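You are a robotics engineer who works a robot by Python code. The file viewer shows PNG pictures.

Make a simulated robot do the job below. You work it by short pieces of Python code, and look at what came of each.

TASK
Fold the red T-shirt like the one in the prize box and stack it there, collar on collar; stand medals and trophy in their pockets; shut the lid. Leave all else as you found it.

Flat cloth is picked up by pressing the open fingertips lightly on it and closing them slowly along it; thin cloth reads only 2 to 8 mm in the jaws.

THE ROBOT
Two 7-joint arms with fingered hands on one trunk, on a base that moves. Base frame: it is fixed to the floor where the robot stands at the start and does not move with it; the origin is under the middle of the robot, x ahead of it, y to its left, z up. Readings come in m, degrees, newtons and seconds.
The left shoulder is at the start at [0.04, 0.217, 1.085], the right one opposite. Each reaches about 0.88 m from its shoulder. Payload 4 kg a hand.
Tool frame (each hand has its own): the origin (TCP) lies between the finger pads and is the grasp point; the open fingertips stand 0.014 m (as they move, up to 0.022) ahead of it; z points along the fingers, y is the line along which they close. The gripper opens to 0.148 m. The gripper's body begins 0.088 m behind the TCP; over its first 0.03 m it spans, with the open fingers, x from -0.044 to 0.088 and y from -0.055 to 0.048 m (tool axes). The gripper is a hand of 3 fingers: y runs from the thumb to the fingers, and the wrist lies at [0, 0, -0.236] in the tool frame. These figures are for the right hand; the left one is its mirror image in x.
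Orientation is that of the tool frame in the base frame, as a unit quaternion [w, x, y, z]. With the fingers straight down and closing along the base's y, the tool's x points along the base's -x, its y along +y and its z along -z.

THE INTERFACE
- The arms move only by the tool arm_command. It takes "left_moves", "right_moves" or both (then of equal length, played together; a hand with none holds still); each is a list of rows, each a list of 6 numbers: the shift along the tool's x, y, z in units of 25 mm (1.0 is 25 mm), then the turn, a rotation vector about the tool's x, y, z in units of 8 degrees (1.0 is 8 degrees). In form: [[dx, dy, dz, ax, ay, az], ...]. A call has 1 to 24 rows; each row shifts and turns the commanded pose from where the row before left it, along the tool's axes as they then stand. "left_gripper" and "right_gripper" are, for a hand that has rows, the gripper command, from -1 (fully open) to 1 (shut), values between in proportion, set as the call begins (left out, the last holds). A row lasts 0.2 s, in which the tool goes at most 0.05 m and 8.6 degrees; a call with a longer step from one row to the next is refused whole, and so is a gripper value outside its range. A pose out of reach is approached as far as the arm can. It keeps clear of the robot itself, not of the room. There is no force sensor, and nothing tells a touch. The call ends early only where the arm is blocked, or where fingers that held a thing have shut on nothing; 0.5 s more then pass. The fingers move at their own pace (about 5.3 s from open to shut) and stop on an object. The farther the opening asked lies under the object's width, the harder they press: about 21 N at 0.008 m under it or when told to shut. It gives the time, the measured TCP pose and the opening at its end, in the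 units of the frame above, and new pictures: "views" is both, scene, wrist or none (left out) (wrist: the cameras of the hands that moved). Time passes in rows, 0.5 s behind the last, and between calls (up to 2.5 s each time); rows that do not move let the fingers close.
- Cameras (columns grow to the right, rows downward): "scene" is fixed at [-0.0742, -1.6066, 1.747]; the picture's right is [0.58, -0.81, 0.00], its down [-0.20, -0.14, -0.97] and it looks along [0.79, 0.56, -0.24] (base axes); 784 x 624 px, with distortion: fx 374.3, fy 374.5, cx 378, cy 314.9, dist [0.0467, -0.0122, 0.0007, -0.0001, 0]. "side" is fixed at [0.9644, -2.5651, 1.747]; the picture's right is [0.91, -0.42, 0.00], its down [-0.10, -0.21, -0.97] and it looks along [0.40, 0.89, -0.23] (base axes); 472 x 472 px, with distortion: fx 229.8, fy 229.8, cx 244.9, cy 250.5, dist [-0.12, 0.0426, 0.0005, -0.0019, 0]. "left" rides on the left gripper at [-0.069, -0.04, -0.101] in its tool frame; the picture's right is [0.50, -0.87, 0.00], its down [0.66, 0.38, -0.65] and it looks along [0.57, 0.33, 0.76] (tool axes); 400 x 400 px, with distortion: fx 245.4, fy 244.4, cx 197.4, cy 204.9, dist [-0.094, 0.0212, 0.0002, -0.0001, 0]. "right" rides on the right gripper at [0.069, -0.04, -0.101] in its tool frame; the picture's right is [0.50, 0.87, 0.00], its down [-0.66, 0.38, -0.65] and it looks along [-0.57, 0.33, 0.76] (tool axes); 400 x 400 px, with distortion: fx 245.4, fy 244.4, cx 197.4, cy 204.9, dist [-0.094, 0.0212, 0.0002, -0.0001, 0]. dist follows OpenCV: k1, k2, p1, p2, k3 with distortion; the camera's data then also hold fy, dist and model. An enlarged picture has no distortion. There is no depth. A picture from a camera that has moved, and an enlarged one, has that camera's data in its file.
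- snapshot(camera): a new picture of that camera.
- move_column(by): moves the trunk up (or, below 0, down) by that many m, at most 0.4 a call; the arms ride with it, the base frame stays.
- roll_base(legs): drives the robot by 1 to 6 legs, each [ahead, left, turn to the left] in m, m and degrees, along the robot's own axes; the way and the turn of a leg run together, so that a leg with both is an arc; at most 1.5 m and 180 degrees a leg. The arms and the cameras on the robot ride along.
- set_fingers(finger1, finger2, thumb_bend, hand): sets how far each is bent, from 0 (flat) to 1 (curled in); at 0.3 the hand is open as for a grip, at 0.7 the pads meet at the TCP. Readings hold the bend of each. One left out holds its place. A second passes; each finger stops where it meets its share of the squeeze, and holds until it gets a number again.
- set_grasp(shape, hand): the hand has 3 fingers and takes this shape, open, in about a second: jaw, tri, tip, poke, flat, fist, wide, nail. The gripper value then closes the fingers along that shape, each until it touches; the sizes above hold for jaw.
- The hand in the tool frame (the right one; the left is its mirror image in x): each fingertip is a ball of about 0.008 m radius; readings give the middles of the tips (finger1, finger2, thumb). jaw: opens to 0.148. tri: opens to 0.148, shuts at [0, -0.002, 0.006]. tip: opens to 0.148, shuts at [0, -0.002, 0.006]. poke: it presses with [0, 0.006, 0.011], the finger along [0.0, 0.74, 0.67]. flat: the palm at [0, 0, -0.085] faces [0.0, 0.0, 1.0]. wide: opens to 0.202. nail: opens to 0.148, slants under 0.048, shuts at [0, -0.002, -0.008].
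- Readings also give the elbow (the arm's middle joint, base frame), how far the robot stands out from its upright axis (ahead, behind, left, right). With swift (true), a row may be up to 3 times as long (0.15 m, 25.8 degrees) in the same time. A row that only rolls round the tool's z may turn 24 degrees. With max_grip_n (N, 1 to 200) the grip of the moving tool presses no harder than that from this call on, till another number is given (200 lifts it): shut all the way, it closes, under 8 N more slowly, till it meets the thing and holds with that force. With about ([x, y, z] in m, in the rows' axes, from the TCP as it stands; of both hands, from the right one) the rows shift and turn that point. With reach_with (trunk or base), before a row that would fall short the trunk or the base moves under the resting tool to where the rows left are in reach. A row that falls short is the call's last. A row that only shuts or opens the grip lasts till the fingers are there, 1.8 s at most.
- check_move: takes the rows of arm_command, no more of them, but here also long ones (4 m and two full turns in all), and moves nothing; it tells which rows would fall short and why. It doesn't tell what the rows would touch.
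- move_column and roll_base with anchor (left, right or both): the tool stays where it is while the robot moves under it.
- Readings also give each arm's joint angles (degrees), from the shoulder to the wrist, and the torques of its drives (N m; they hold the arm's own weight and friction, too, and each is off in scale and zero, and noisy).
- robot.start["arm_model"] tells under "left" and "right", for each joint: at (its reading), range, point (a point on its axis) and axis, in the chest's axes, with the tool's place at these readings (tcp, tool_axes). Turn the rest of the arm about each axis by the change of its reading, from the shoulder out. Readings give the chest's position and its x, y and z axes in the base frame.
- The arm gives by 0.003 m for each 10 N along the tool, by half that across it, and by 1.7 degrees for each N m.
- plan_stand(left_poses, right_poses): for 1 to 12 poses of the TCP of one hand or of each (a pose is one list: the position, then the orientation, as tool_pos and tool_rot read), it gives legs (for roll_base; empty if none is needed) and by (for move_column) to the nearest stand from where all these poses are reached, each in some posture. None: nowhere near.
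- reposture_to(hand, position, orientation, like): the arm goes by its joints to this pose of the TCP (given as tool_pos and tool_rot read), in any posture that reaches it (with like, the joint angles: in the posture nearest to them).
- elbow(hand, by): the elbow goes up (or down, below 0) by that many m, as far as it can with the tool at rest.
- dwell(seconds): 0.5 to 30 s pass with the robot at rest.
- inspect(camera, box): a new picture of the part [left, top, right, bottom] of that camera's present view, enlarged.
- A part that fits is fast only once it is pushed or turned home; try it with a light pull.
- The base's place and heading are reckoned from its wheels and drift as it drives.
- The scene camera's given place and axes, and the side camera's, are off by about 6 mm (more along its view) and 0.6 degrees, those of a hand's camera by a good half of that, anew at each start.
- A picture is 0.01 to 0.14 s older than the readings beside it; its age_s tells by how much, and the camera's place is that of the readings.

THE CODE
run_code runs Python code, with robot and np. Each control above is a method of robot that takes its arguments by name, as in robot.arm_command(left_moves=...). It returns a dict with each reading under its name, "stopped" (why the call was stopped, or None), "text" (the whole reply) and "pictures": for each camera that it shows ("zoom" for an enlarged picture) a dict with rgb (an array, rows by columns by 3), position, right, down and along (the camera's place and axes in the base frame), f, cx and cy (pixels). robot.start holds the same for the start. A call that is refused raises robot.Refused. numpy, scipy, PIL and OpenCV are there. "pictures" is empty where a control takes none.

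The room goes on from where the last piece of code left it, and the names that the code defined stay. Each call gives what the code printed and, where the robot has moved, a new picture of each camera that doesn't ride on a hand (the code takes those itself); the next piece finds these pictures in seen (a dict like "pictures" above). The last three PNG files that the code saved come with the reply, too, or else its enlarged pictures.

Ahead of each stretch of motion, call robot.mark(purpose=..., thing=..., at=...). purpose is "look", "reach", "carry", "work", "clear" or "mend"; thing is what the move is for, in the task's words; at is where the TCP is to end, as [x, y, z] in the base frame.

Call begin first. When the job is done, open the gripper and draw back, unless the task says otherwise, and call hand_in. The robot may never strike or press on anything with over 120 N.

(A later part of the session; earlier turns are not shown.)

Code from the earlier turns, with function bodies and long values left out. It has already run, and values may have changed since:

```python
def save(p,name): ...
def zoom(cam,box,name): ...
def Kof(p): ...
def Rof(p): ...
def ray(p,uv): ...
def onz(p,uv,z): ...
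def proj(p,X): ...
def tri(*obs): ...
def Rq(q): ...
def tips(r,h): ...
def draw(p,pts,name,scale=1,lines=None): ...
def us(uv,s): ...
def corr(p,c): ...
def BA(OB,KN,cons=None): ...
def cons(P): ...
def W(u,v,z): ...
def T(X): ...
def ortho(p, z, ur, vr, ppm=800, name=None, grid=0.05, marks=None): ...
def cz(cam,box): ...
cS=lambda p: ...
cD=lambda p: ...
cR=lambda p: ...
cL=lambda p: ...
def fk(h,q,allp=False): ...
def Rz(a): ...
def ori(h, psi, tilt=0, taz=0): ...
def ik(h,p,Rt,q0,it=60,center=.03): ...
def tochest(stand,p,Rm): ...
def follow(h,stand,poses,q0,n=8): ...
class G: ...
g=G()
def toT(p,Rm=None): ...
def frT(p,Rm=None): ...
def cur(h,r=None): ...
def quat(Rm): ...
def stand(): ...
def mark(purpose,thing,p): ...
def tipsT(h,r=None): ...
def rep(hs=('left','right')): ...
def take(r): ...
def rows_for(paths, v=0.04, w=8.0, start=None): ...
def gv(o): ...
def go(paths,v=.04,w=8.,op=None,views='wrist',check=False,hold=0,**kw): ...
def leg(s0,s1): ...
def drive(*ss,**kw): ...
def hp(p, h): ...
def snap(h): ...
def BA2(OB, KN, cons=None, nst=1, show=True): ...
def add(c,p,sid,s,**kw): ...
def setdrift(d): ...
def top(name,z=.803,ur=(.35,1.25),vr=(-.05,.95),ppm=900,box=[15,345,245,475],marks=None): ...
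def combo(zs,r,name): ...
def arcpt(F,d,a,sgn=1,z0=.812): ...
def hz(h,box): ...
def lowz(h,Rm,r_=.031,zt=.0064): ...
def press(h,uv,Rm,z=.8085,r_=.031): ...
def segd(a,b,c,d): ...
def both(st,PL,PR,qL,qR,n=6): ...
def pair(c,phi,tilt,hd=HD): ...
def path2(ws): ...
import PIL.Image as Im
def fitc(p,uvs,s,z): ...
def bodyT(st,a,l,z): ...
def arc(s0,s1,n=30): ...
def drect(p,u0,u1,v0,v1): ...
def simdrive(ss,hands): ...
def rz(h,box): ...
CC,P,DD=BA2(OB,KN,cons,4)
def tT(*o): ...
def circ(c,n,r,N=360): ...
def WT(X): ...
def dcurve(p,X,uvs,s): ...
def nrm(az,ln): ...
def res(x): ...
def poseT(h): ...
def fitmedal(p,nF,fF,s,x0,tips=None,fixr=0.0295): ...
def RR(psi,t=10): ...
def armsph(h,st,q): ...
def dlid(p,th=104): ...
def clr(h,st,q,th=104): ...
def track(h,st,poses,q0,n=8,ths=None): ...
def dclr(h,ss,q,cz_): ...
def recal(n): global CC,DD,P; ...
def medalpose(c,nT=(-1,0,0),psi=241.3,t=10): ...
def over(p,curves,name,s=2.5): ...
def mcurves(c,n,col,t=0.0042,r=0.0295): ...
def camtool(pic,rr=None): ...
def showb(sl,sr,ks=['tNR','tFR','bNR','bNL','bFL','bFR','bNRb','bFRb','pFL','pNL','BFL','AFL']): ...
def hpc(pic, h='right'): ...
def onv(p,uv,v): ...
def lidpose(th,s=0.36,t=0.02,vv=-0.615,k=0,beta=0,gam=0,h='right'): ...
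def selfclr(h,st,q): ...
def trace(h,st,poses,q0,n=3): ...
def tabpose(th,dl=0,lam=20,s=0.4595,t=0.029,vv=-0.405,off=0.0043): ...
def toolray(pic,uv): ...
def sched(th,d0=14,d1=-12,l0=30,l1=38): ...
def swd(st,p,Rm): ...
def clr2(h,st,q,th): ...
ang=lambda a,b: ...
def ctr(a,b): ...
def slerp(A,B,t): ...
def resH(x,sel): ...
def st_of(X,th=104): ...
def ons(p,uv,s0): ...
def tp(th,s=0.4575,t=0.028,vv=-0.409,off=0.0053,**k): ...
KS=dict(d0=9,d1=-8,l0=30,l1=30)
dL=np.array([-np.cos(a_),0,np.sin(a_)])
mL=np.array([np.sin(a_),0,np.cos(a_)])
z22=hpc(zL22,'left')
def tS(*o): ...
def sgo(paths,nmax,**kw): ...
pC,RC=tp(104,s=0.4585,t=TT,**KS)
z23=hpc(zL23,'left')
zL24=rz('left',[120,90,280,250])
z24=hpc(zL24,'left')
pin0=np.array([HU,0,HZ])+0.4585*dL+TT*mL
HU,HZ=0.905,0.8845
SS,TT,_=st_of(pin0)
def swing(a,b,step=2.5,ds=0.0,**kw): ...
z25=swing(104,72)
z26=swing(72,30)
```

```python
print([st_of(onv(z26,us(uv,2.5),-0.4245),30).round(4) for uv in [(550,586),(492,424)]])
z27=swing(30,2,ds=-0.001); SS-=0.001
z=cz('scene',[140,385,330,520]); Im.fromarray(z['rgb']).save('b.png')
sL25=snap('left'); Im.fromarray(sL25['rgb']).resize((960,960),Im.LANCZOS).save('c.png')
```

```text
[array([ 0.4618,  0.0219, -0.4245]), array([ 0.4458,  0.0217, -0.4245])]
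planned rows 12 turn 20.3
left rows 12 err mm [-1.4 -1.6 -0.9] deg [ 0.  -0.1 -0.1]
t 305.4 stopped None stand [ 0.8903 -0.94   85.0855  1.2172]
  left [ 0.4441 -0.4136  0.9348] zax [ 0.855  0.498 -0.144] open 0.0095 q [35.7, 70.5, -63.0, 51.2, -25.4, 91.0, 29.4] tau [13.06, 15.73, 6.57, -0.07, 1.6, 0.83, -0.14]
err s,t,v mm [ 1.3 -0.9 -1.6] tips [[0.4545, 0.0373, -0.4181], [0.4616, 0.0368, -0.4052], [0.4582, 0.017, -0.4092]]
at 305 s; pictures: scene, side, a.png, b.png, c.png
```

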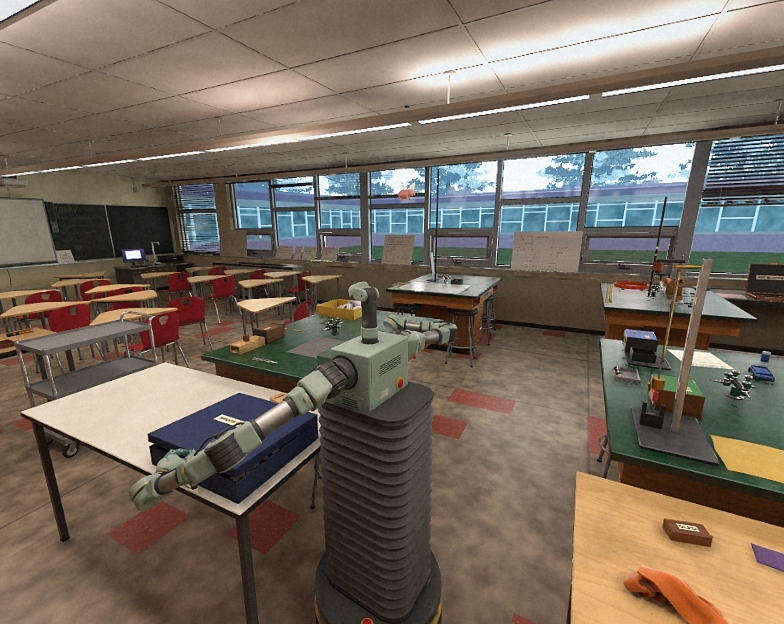

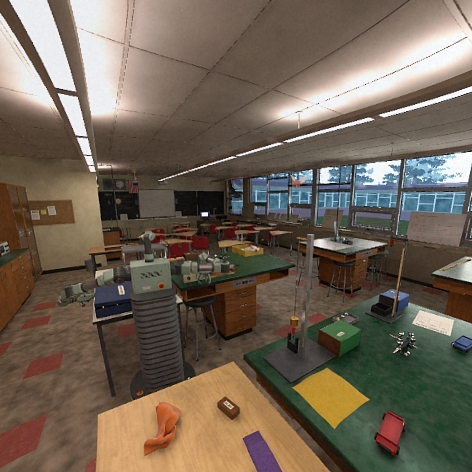

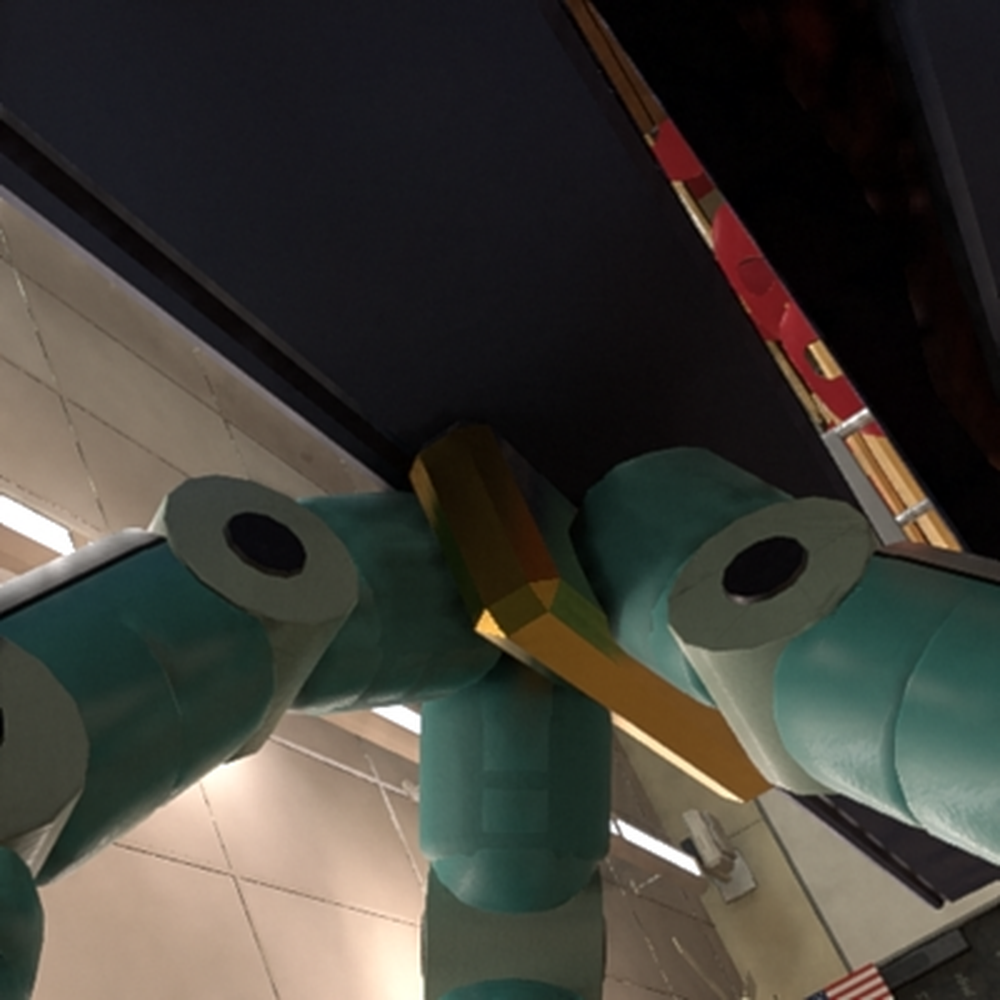

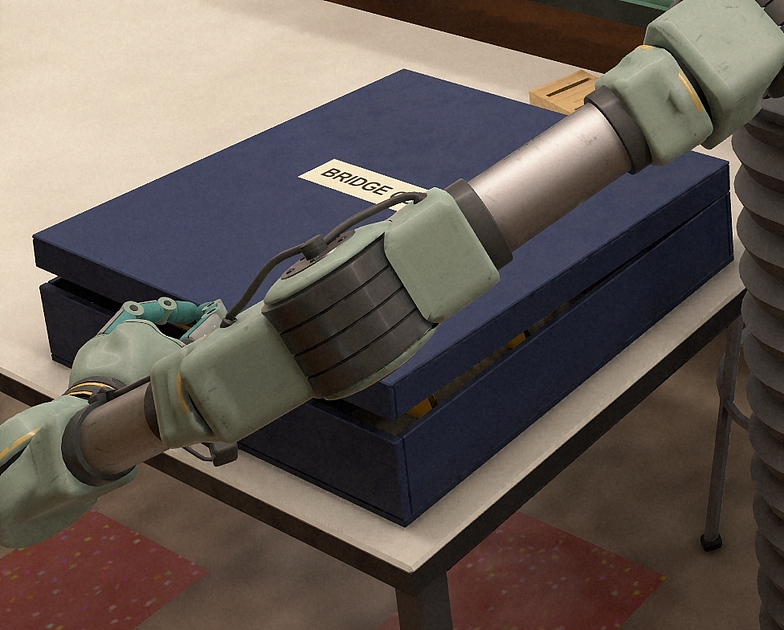

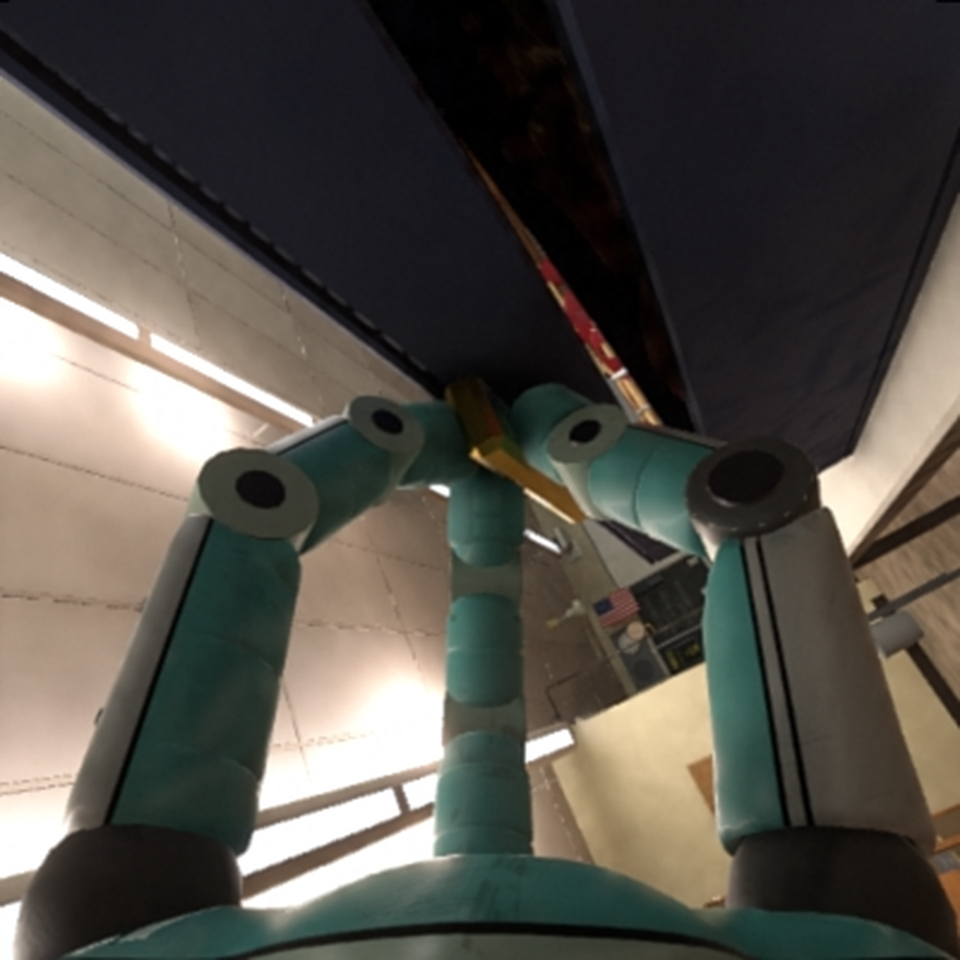

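```python
z28=swing(2,-0.4,step=0.6)
z=cz('scene',[140,385,330,520]); Im.fromarray(z['rgb']).save('b.png')
sL26=snap('left'); Im.fromarray(sL26['rgb']).resize((960,960),Im.LANCZOS).save('c.png')
```

```text
planned rows 4 turn 1.7
left rows 4 err mm [-1.4 -1.6 -0.9] deg [-0.1 -0.1 -0.2]
t 306.8 stopped None stand [ 0.8903 -0.94   85.0855  1.2172]
  left [ 0.4423 -0.4136  0.9155] zax [ 0.86   0.497 -0.115] open 0.0095 q [35.5, 66.2, -63.4, 43.5, -27.6, 97.6, 25.8] tau [14.13, 15.39, 5.64, -0.47, 1.52, 0.83, -0.15]
err s,t,v mm [ 1.4 -0.9 -1.6] tips [[0.4545, 0.0373, -0.4181], [0.4616, 0.0368, -0.4051], [0.4583, 0.017, -0.4092]]
at 307 s; pictures: scene, side, a.png, b.png, c.png
```

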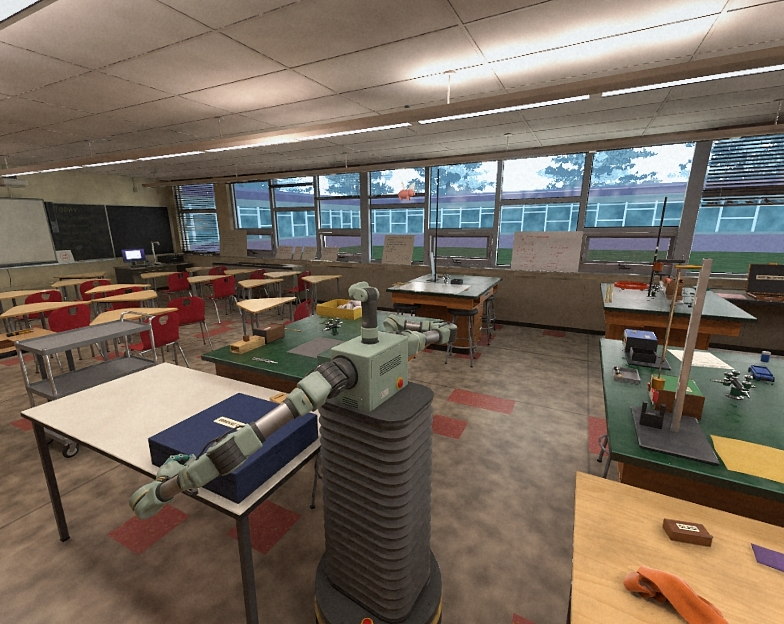

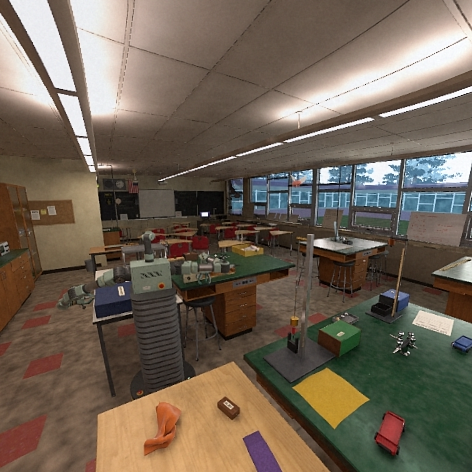

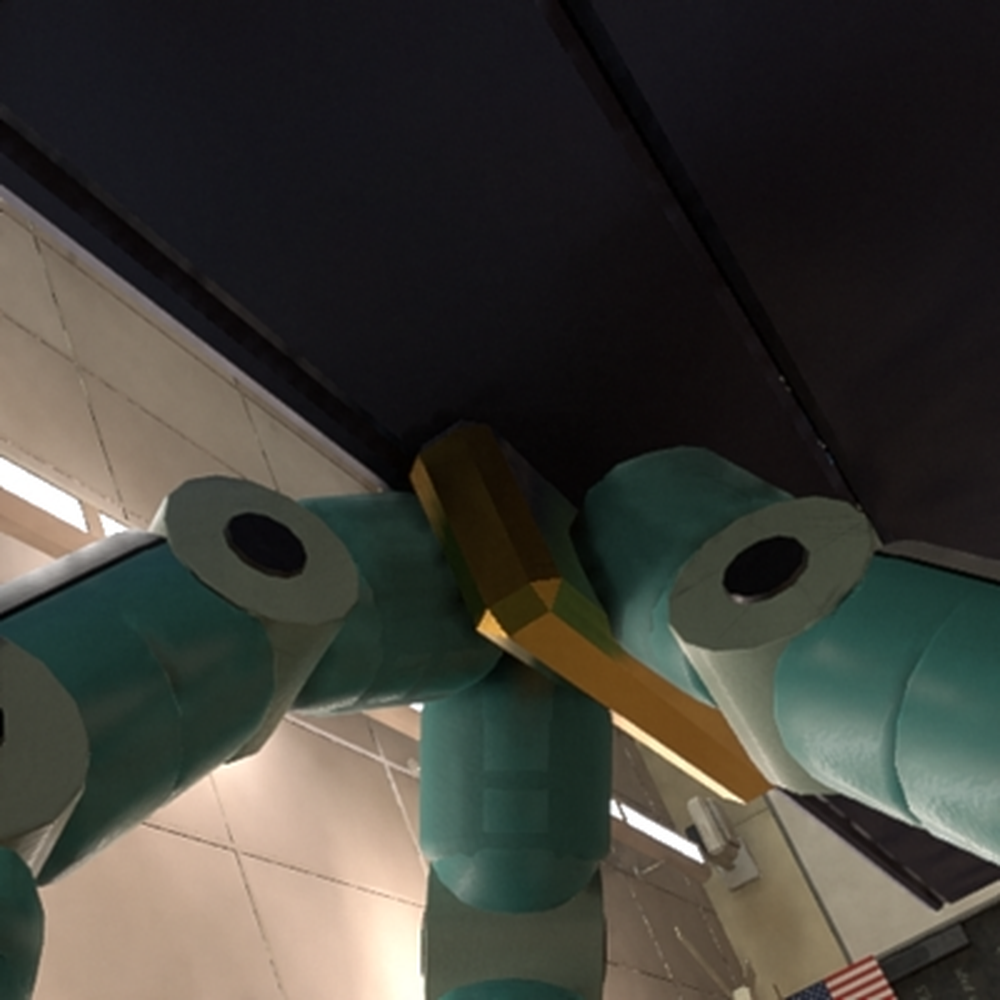

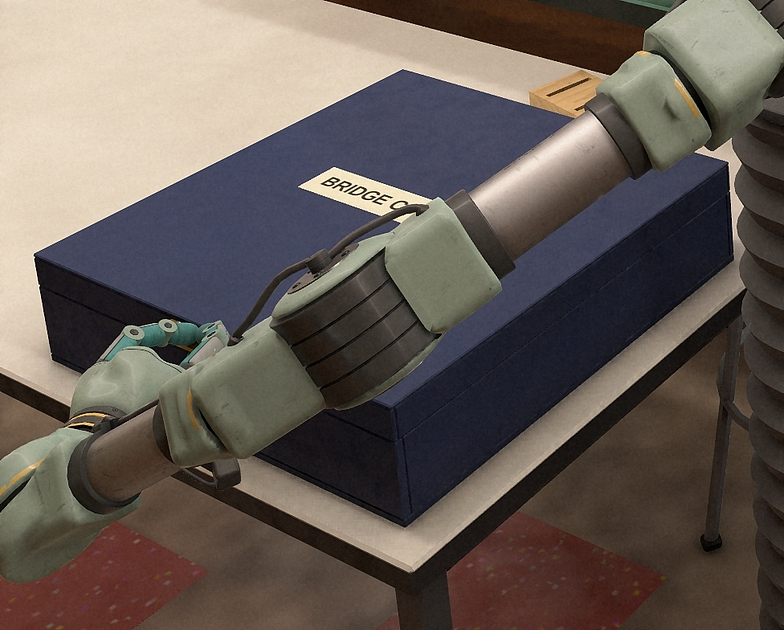

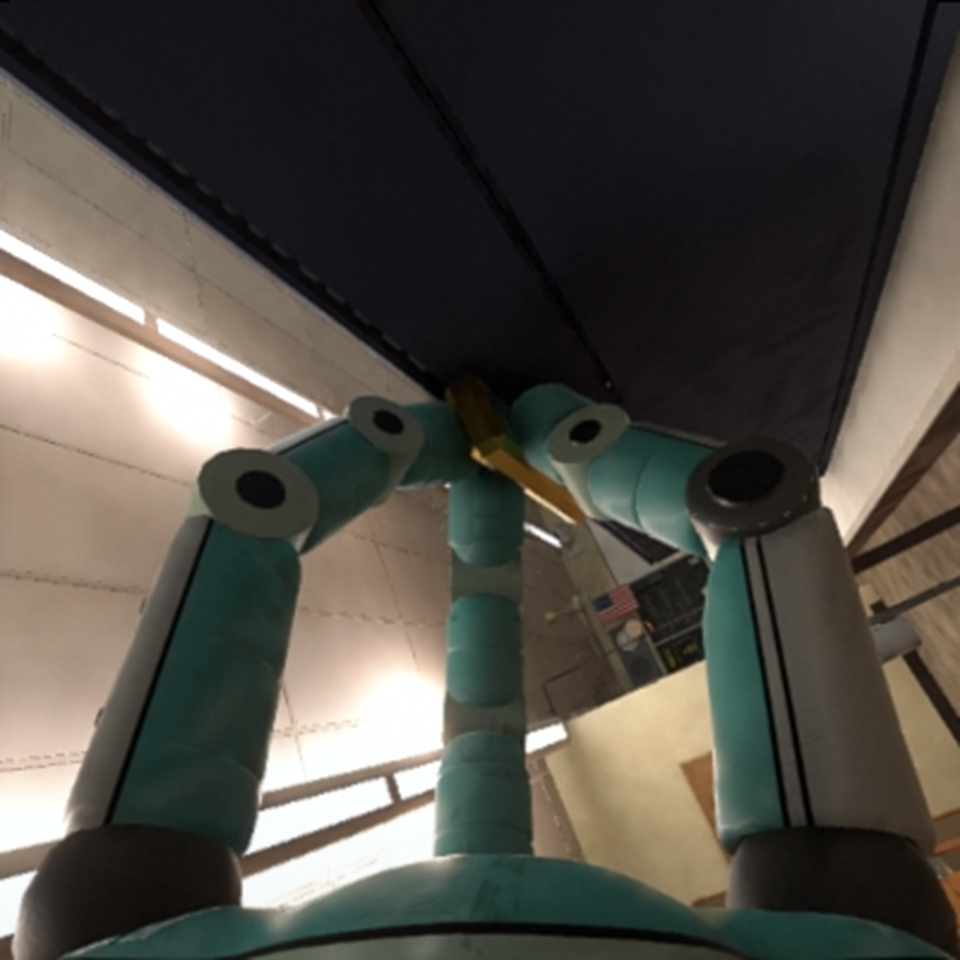

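```python
z29=swing(-0.4,-0.7,step=0.3)
pe,Re=tp(-0.7,s=SS,t=TT,**KS)
out=[(pe-0.03*Re[:,2]+[0,0,-0.002],Re),(np.array([0.395,-0.50,0.99]),tp(18,**KS)[1]),(np.array([0.40,-0.60,1.07]),tp(42,**KS)[1])]
w_,wa_,sc_,Q_=trace('left',stand(),out,g.r['left_joint angles']); print(w_,wa_,sc_,Q_)
for q_ in Q_: print(min((round(dlid(p,0)-r,3),n) for p,r,n in armsph('left',stand(),q_)))
go({'left':out},v=[.012,.03,.03],check=True)
```

```text
planned rows 1 turn 0.2
left rows 1 err mm [-1.2 -1.6  1.1] deg [ 0.1  0.  -0.3]
t 307.4 stopped None stand [ 0.8903 -0.94   85.0855  1.2172]
  left [ 0.4423 -0.4136  0.9151] zax [ 0.861  0.496 -0.111] open 0.0095 q [35.6, 65.8, -63.4, 42.7, -27.9, 98.3, 25.4] tau [13.08, 14.04, 4.78, -0.52, 0.89, 0.26, -0.14]
err s,t,v mm [ 1.2  1.1 -1.6] tips [[0.4543, 0.0392, -0.4181], [0.4614, 0.0389, -0.4051], [0.4582, 0.019, -0.4091]]
1.8962556455054032e-12 3.187145153113276e-10 0.3022560983719014 [[ 35.  62. -53.  31. -44. 110.  23.]
 [ 11.  92. -47.  71. -19.  82.  26.]
 [ 18. 124. -67. 102.  -4.  65.  14.]]
(np.float64(0.01), 'hand')
(np.float64(0.056), 'hand')
(np.float64(0.121), 'hand')
12 rows: every row is in reach
left fingertips at the last pose, as now bent (base frame): [[0.497, -0.527, 1.067], [0.491, -0.514, 1.07], [0.482, -0.521, 1.053]]
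at 307 s; pictures: scene, side, a.png
```

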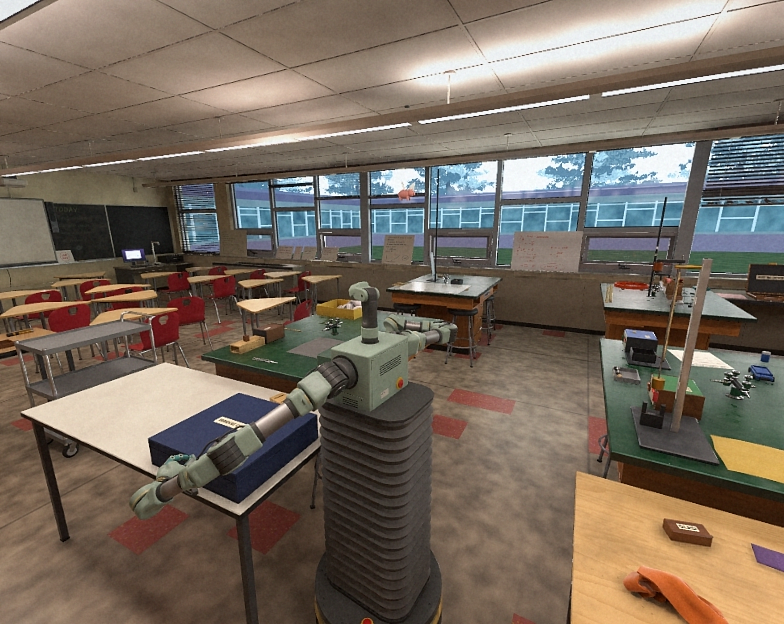

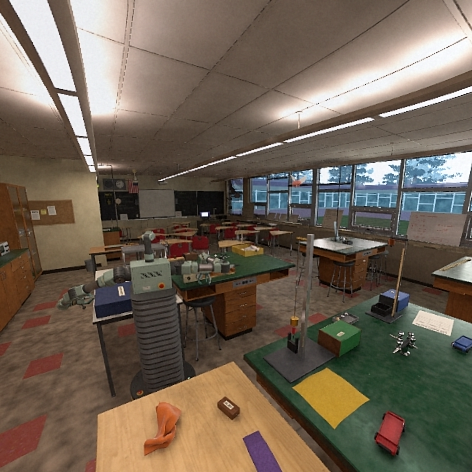

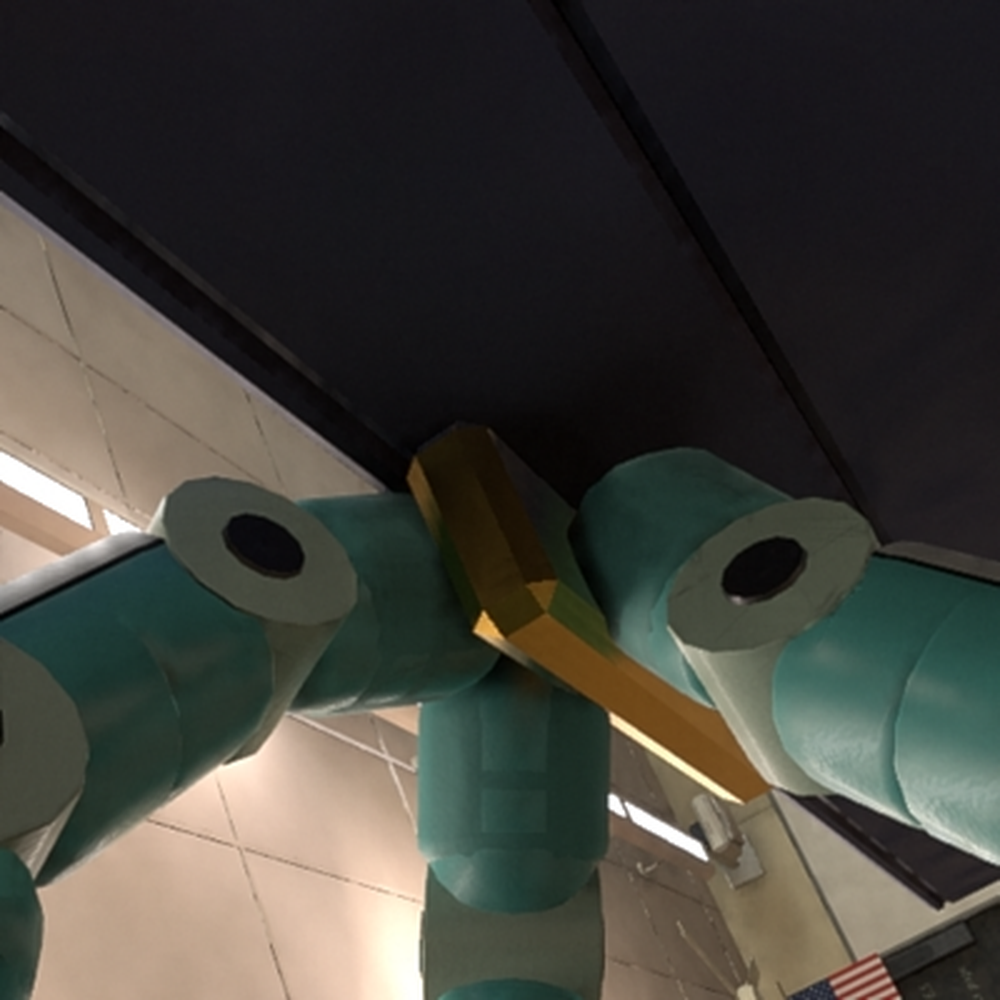

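```python
mark('clear','lid',out[-1][0])
pr=pe+[0,0,0.0015]
sgo({'left':[(pr,Re)]},1,op={'left':0.023},hold=3,views='none'); rep(('left',))
bk=Re[:,2]*[1,1,0]; bk/=np.linalg.norm(bk)
sgo({'left':[(pr-0.032*bk,Re)]},4,v=.011,op={'left':0.034},views='none')
sgo({'left':out[1:]},12,v=.03,op={'left':0.10},views='none'); rep()
z=cz('scene',[130,370,340,530]); Im.fromarray(z['rgb']).save('b.png')
zs3=cz('side',[80,255,170,345]); Im.fromarray(zs3['rgb']).resize((944,944),Im.LANCZOS).save('c.png')
sL27=snap('left'); Im.fromarray(sL27['rgb']).resize((800,800),Im.LANCZOS).save('a.png')
```

```text
planned rows 1 turn 0.0
left rows 4 err mm [-2.4 -1.2 -1.2] deg [ 0.2 -0.1 -0.1]
t 308.9 stopped None stand [ 0.8902 -0.94   85.0855  1.2172]
  left [ 0.4412 -0.4132  0.9143] zax [ 0.86   0.499 -0.108] open 0.0252 q [35.5, 65.7, -63.4, 42.5, -27.7, 98.5, 25.1] tau [11.73, 14.02, 4.66, 1.53, 0.79, 0.86, -0.01]
planned rows 3 turn 0.0
left rows 3 err mm [-0.8 -0.3 -1.5] deg [ 0.1 -0.1  0. ]
planned rows 9 turn 30.9
left rows 9 err mm [-0.4 -0.2 -1.8] deg [ 0.2 -0.2  0.1]
t 313.6 stopped None stand [ 0.8903 -0.94   85.0855  1.2168]
  left [ 0.3996 -0.6002  1.0682] zax [ 0.633  0.504 -0.588] open 0.098 q [31.3, 122.2, -71.6, 102.9, -13.4, 63.0, 23.9] tau [3.46, 13.39, 4.91, -0.28, 0.37, 0.74, -0.13]
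  right [ 1.3838 -0.7654  0.9908] zax [-0.002 -0.006 -1.   ] open 0.0686 q [103.0, 108.4, -96.9, 133.8, -129.7, 119.5, 14.7] tau [0.99, -4.09, 6.94, 0.43, 0.17, 0.05, -0.08]
at 314 s; pictures: scene, side, b.png, c.png, a.png
```

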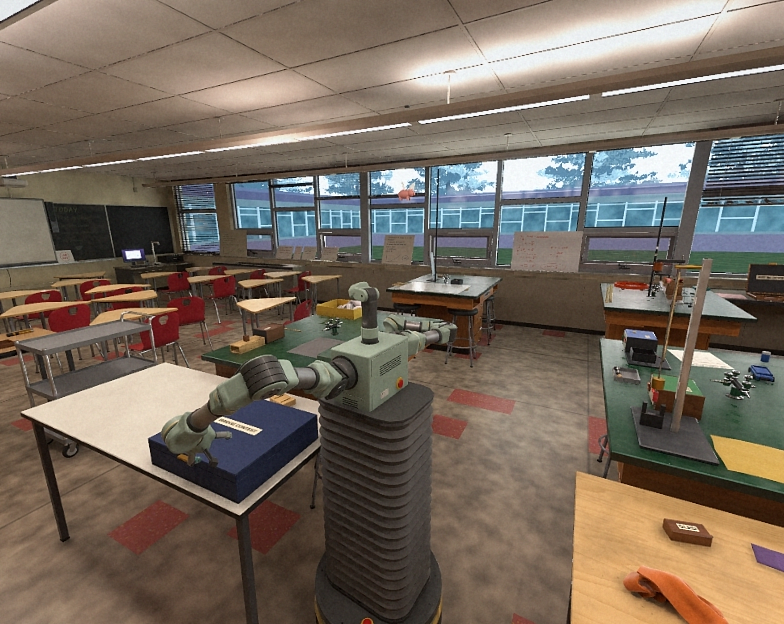

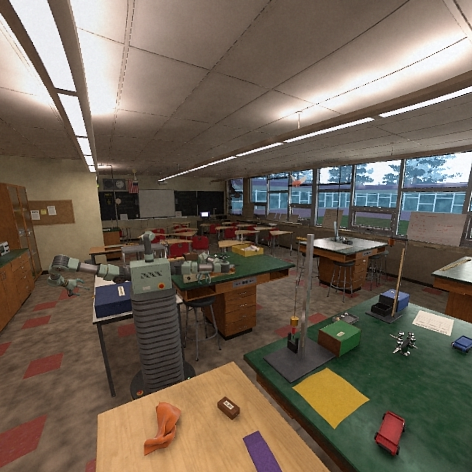

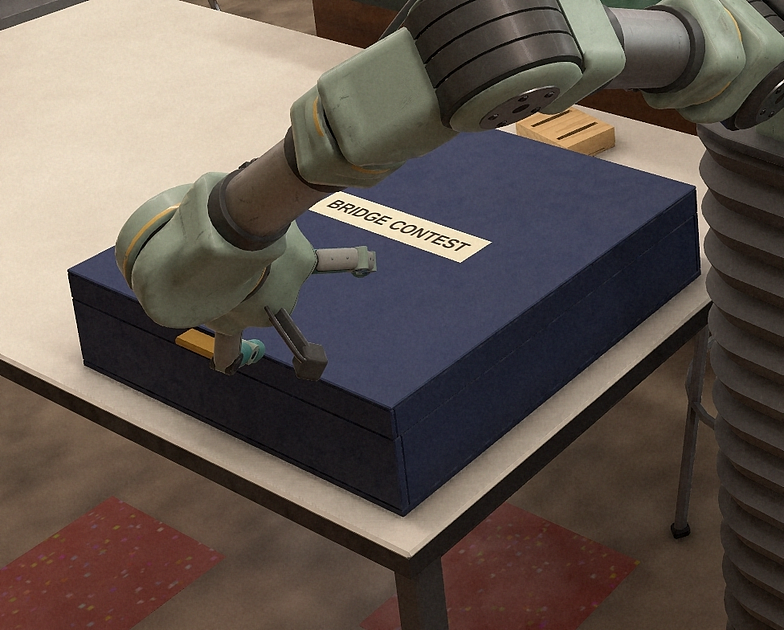

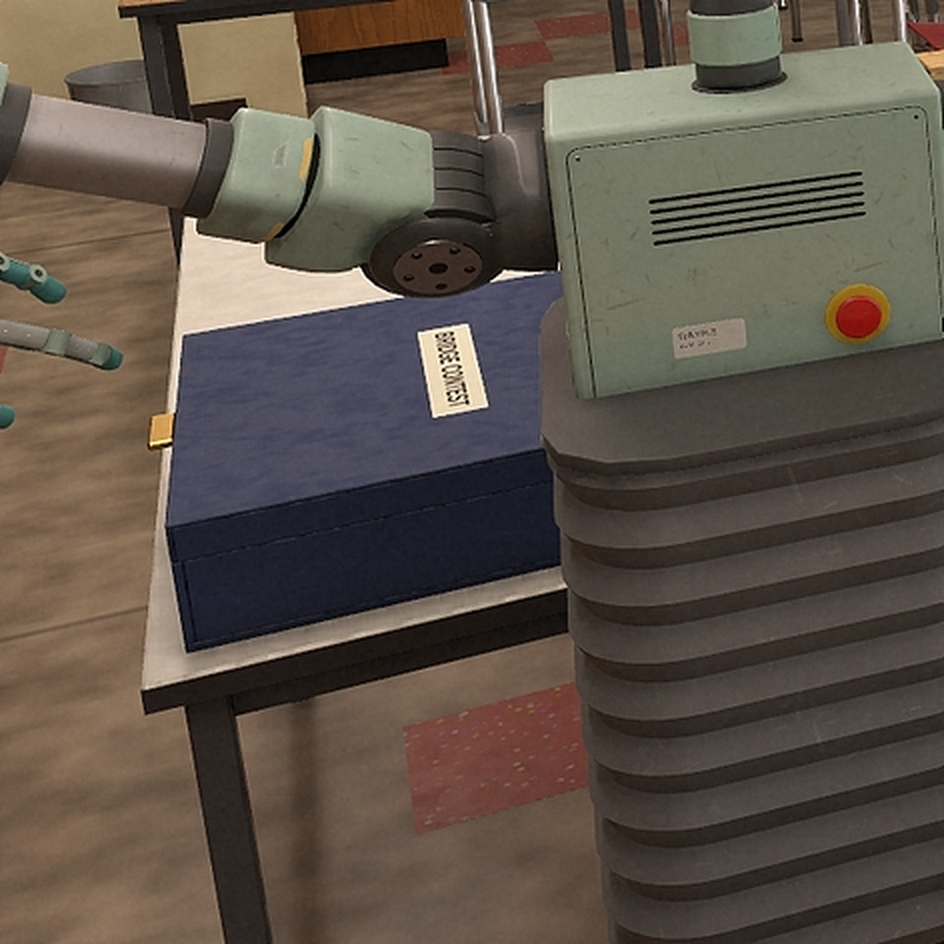

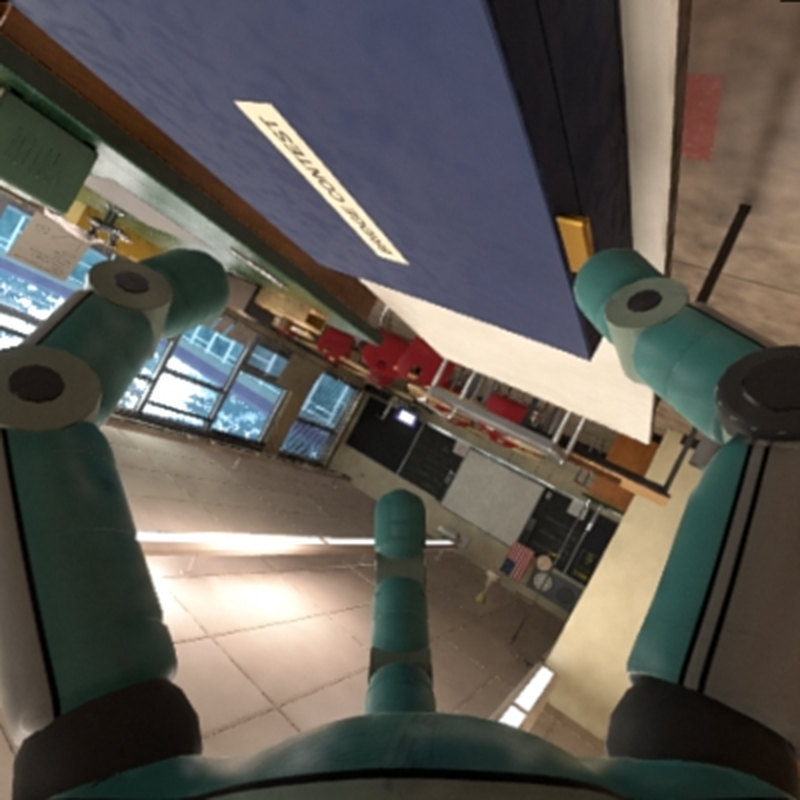

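```python
for k,uv in (('bNRb',(404,515)),('bNLb',(84,364))):
    print(k,T(onz(z,uv,0.799)).round(4),T(P[k]).round(4))
print('rack',T(onz(z,(517,123),0.829)).round(3),T(onz(z,(614,126),0.829)).round(3))
print([round(dlid(x,0),3) for x in tipsT('left')], g.r['left_opening'], g.r['right_opening'])
```

```text
bNRb [ 0.462 -0.628  0.799] [ 0.4607 -0.6327  0.8   ]
bNLb [ 0.4638 -0.1444  0.799 ] [ 0.4613 -0.1511  0.7994]
rack [ 1.061 -0.198  0.829] [ 1.116 -0.327  0.829]
[np.float64(0.146), np.float64(0.188), np.float64(0.138)] 0.098 0.0686
at 314 s; pictures: none, as the robot has not moved
```

Request:
hand_in()

```text
Handed in.
```

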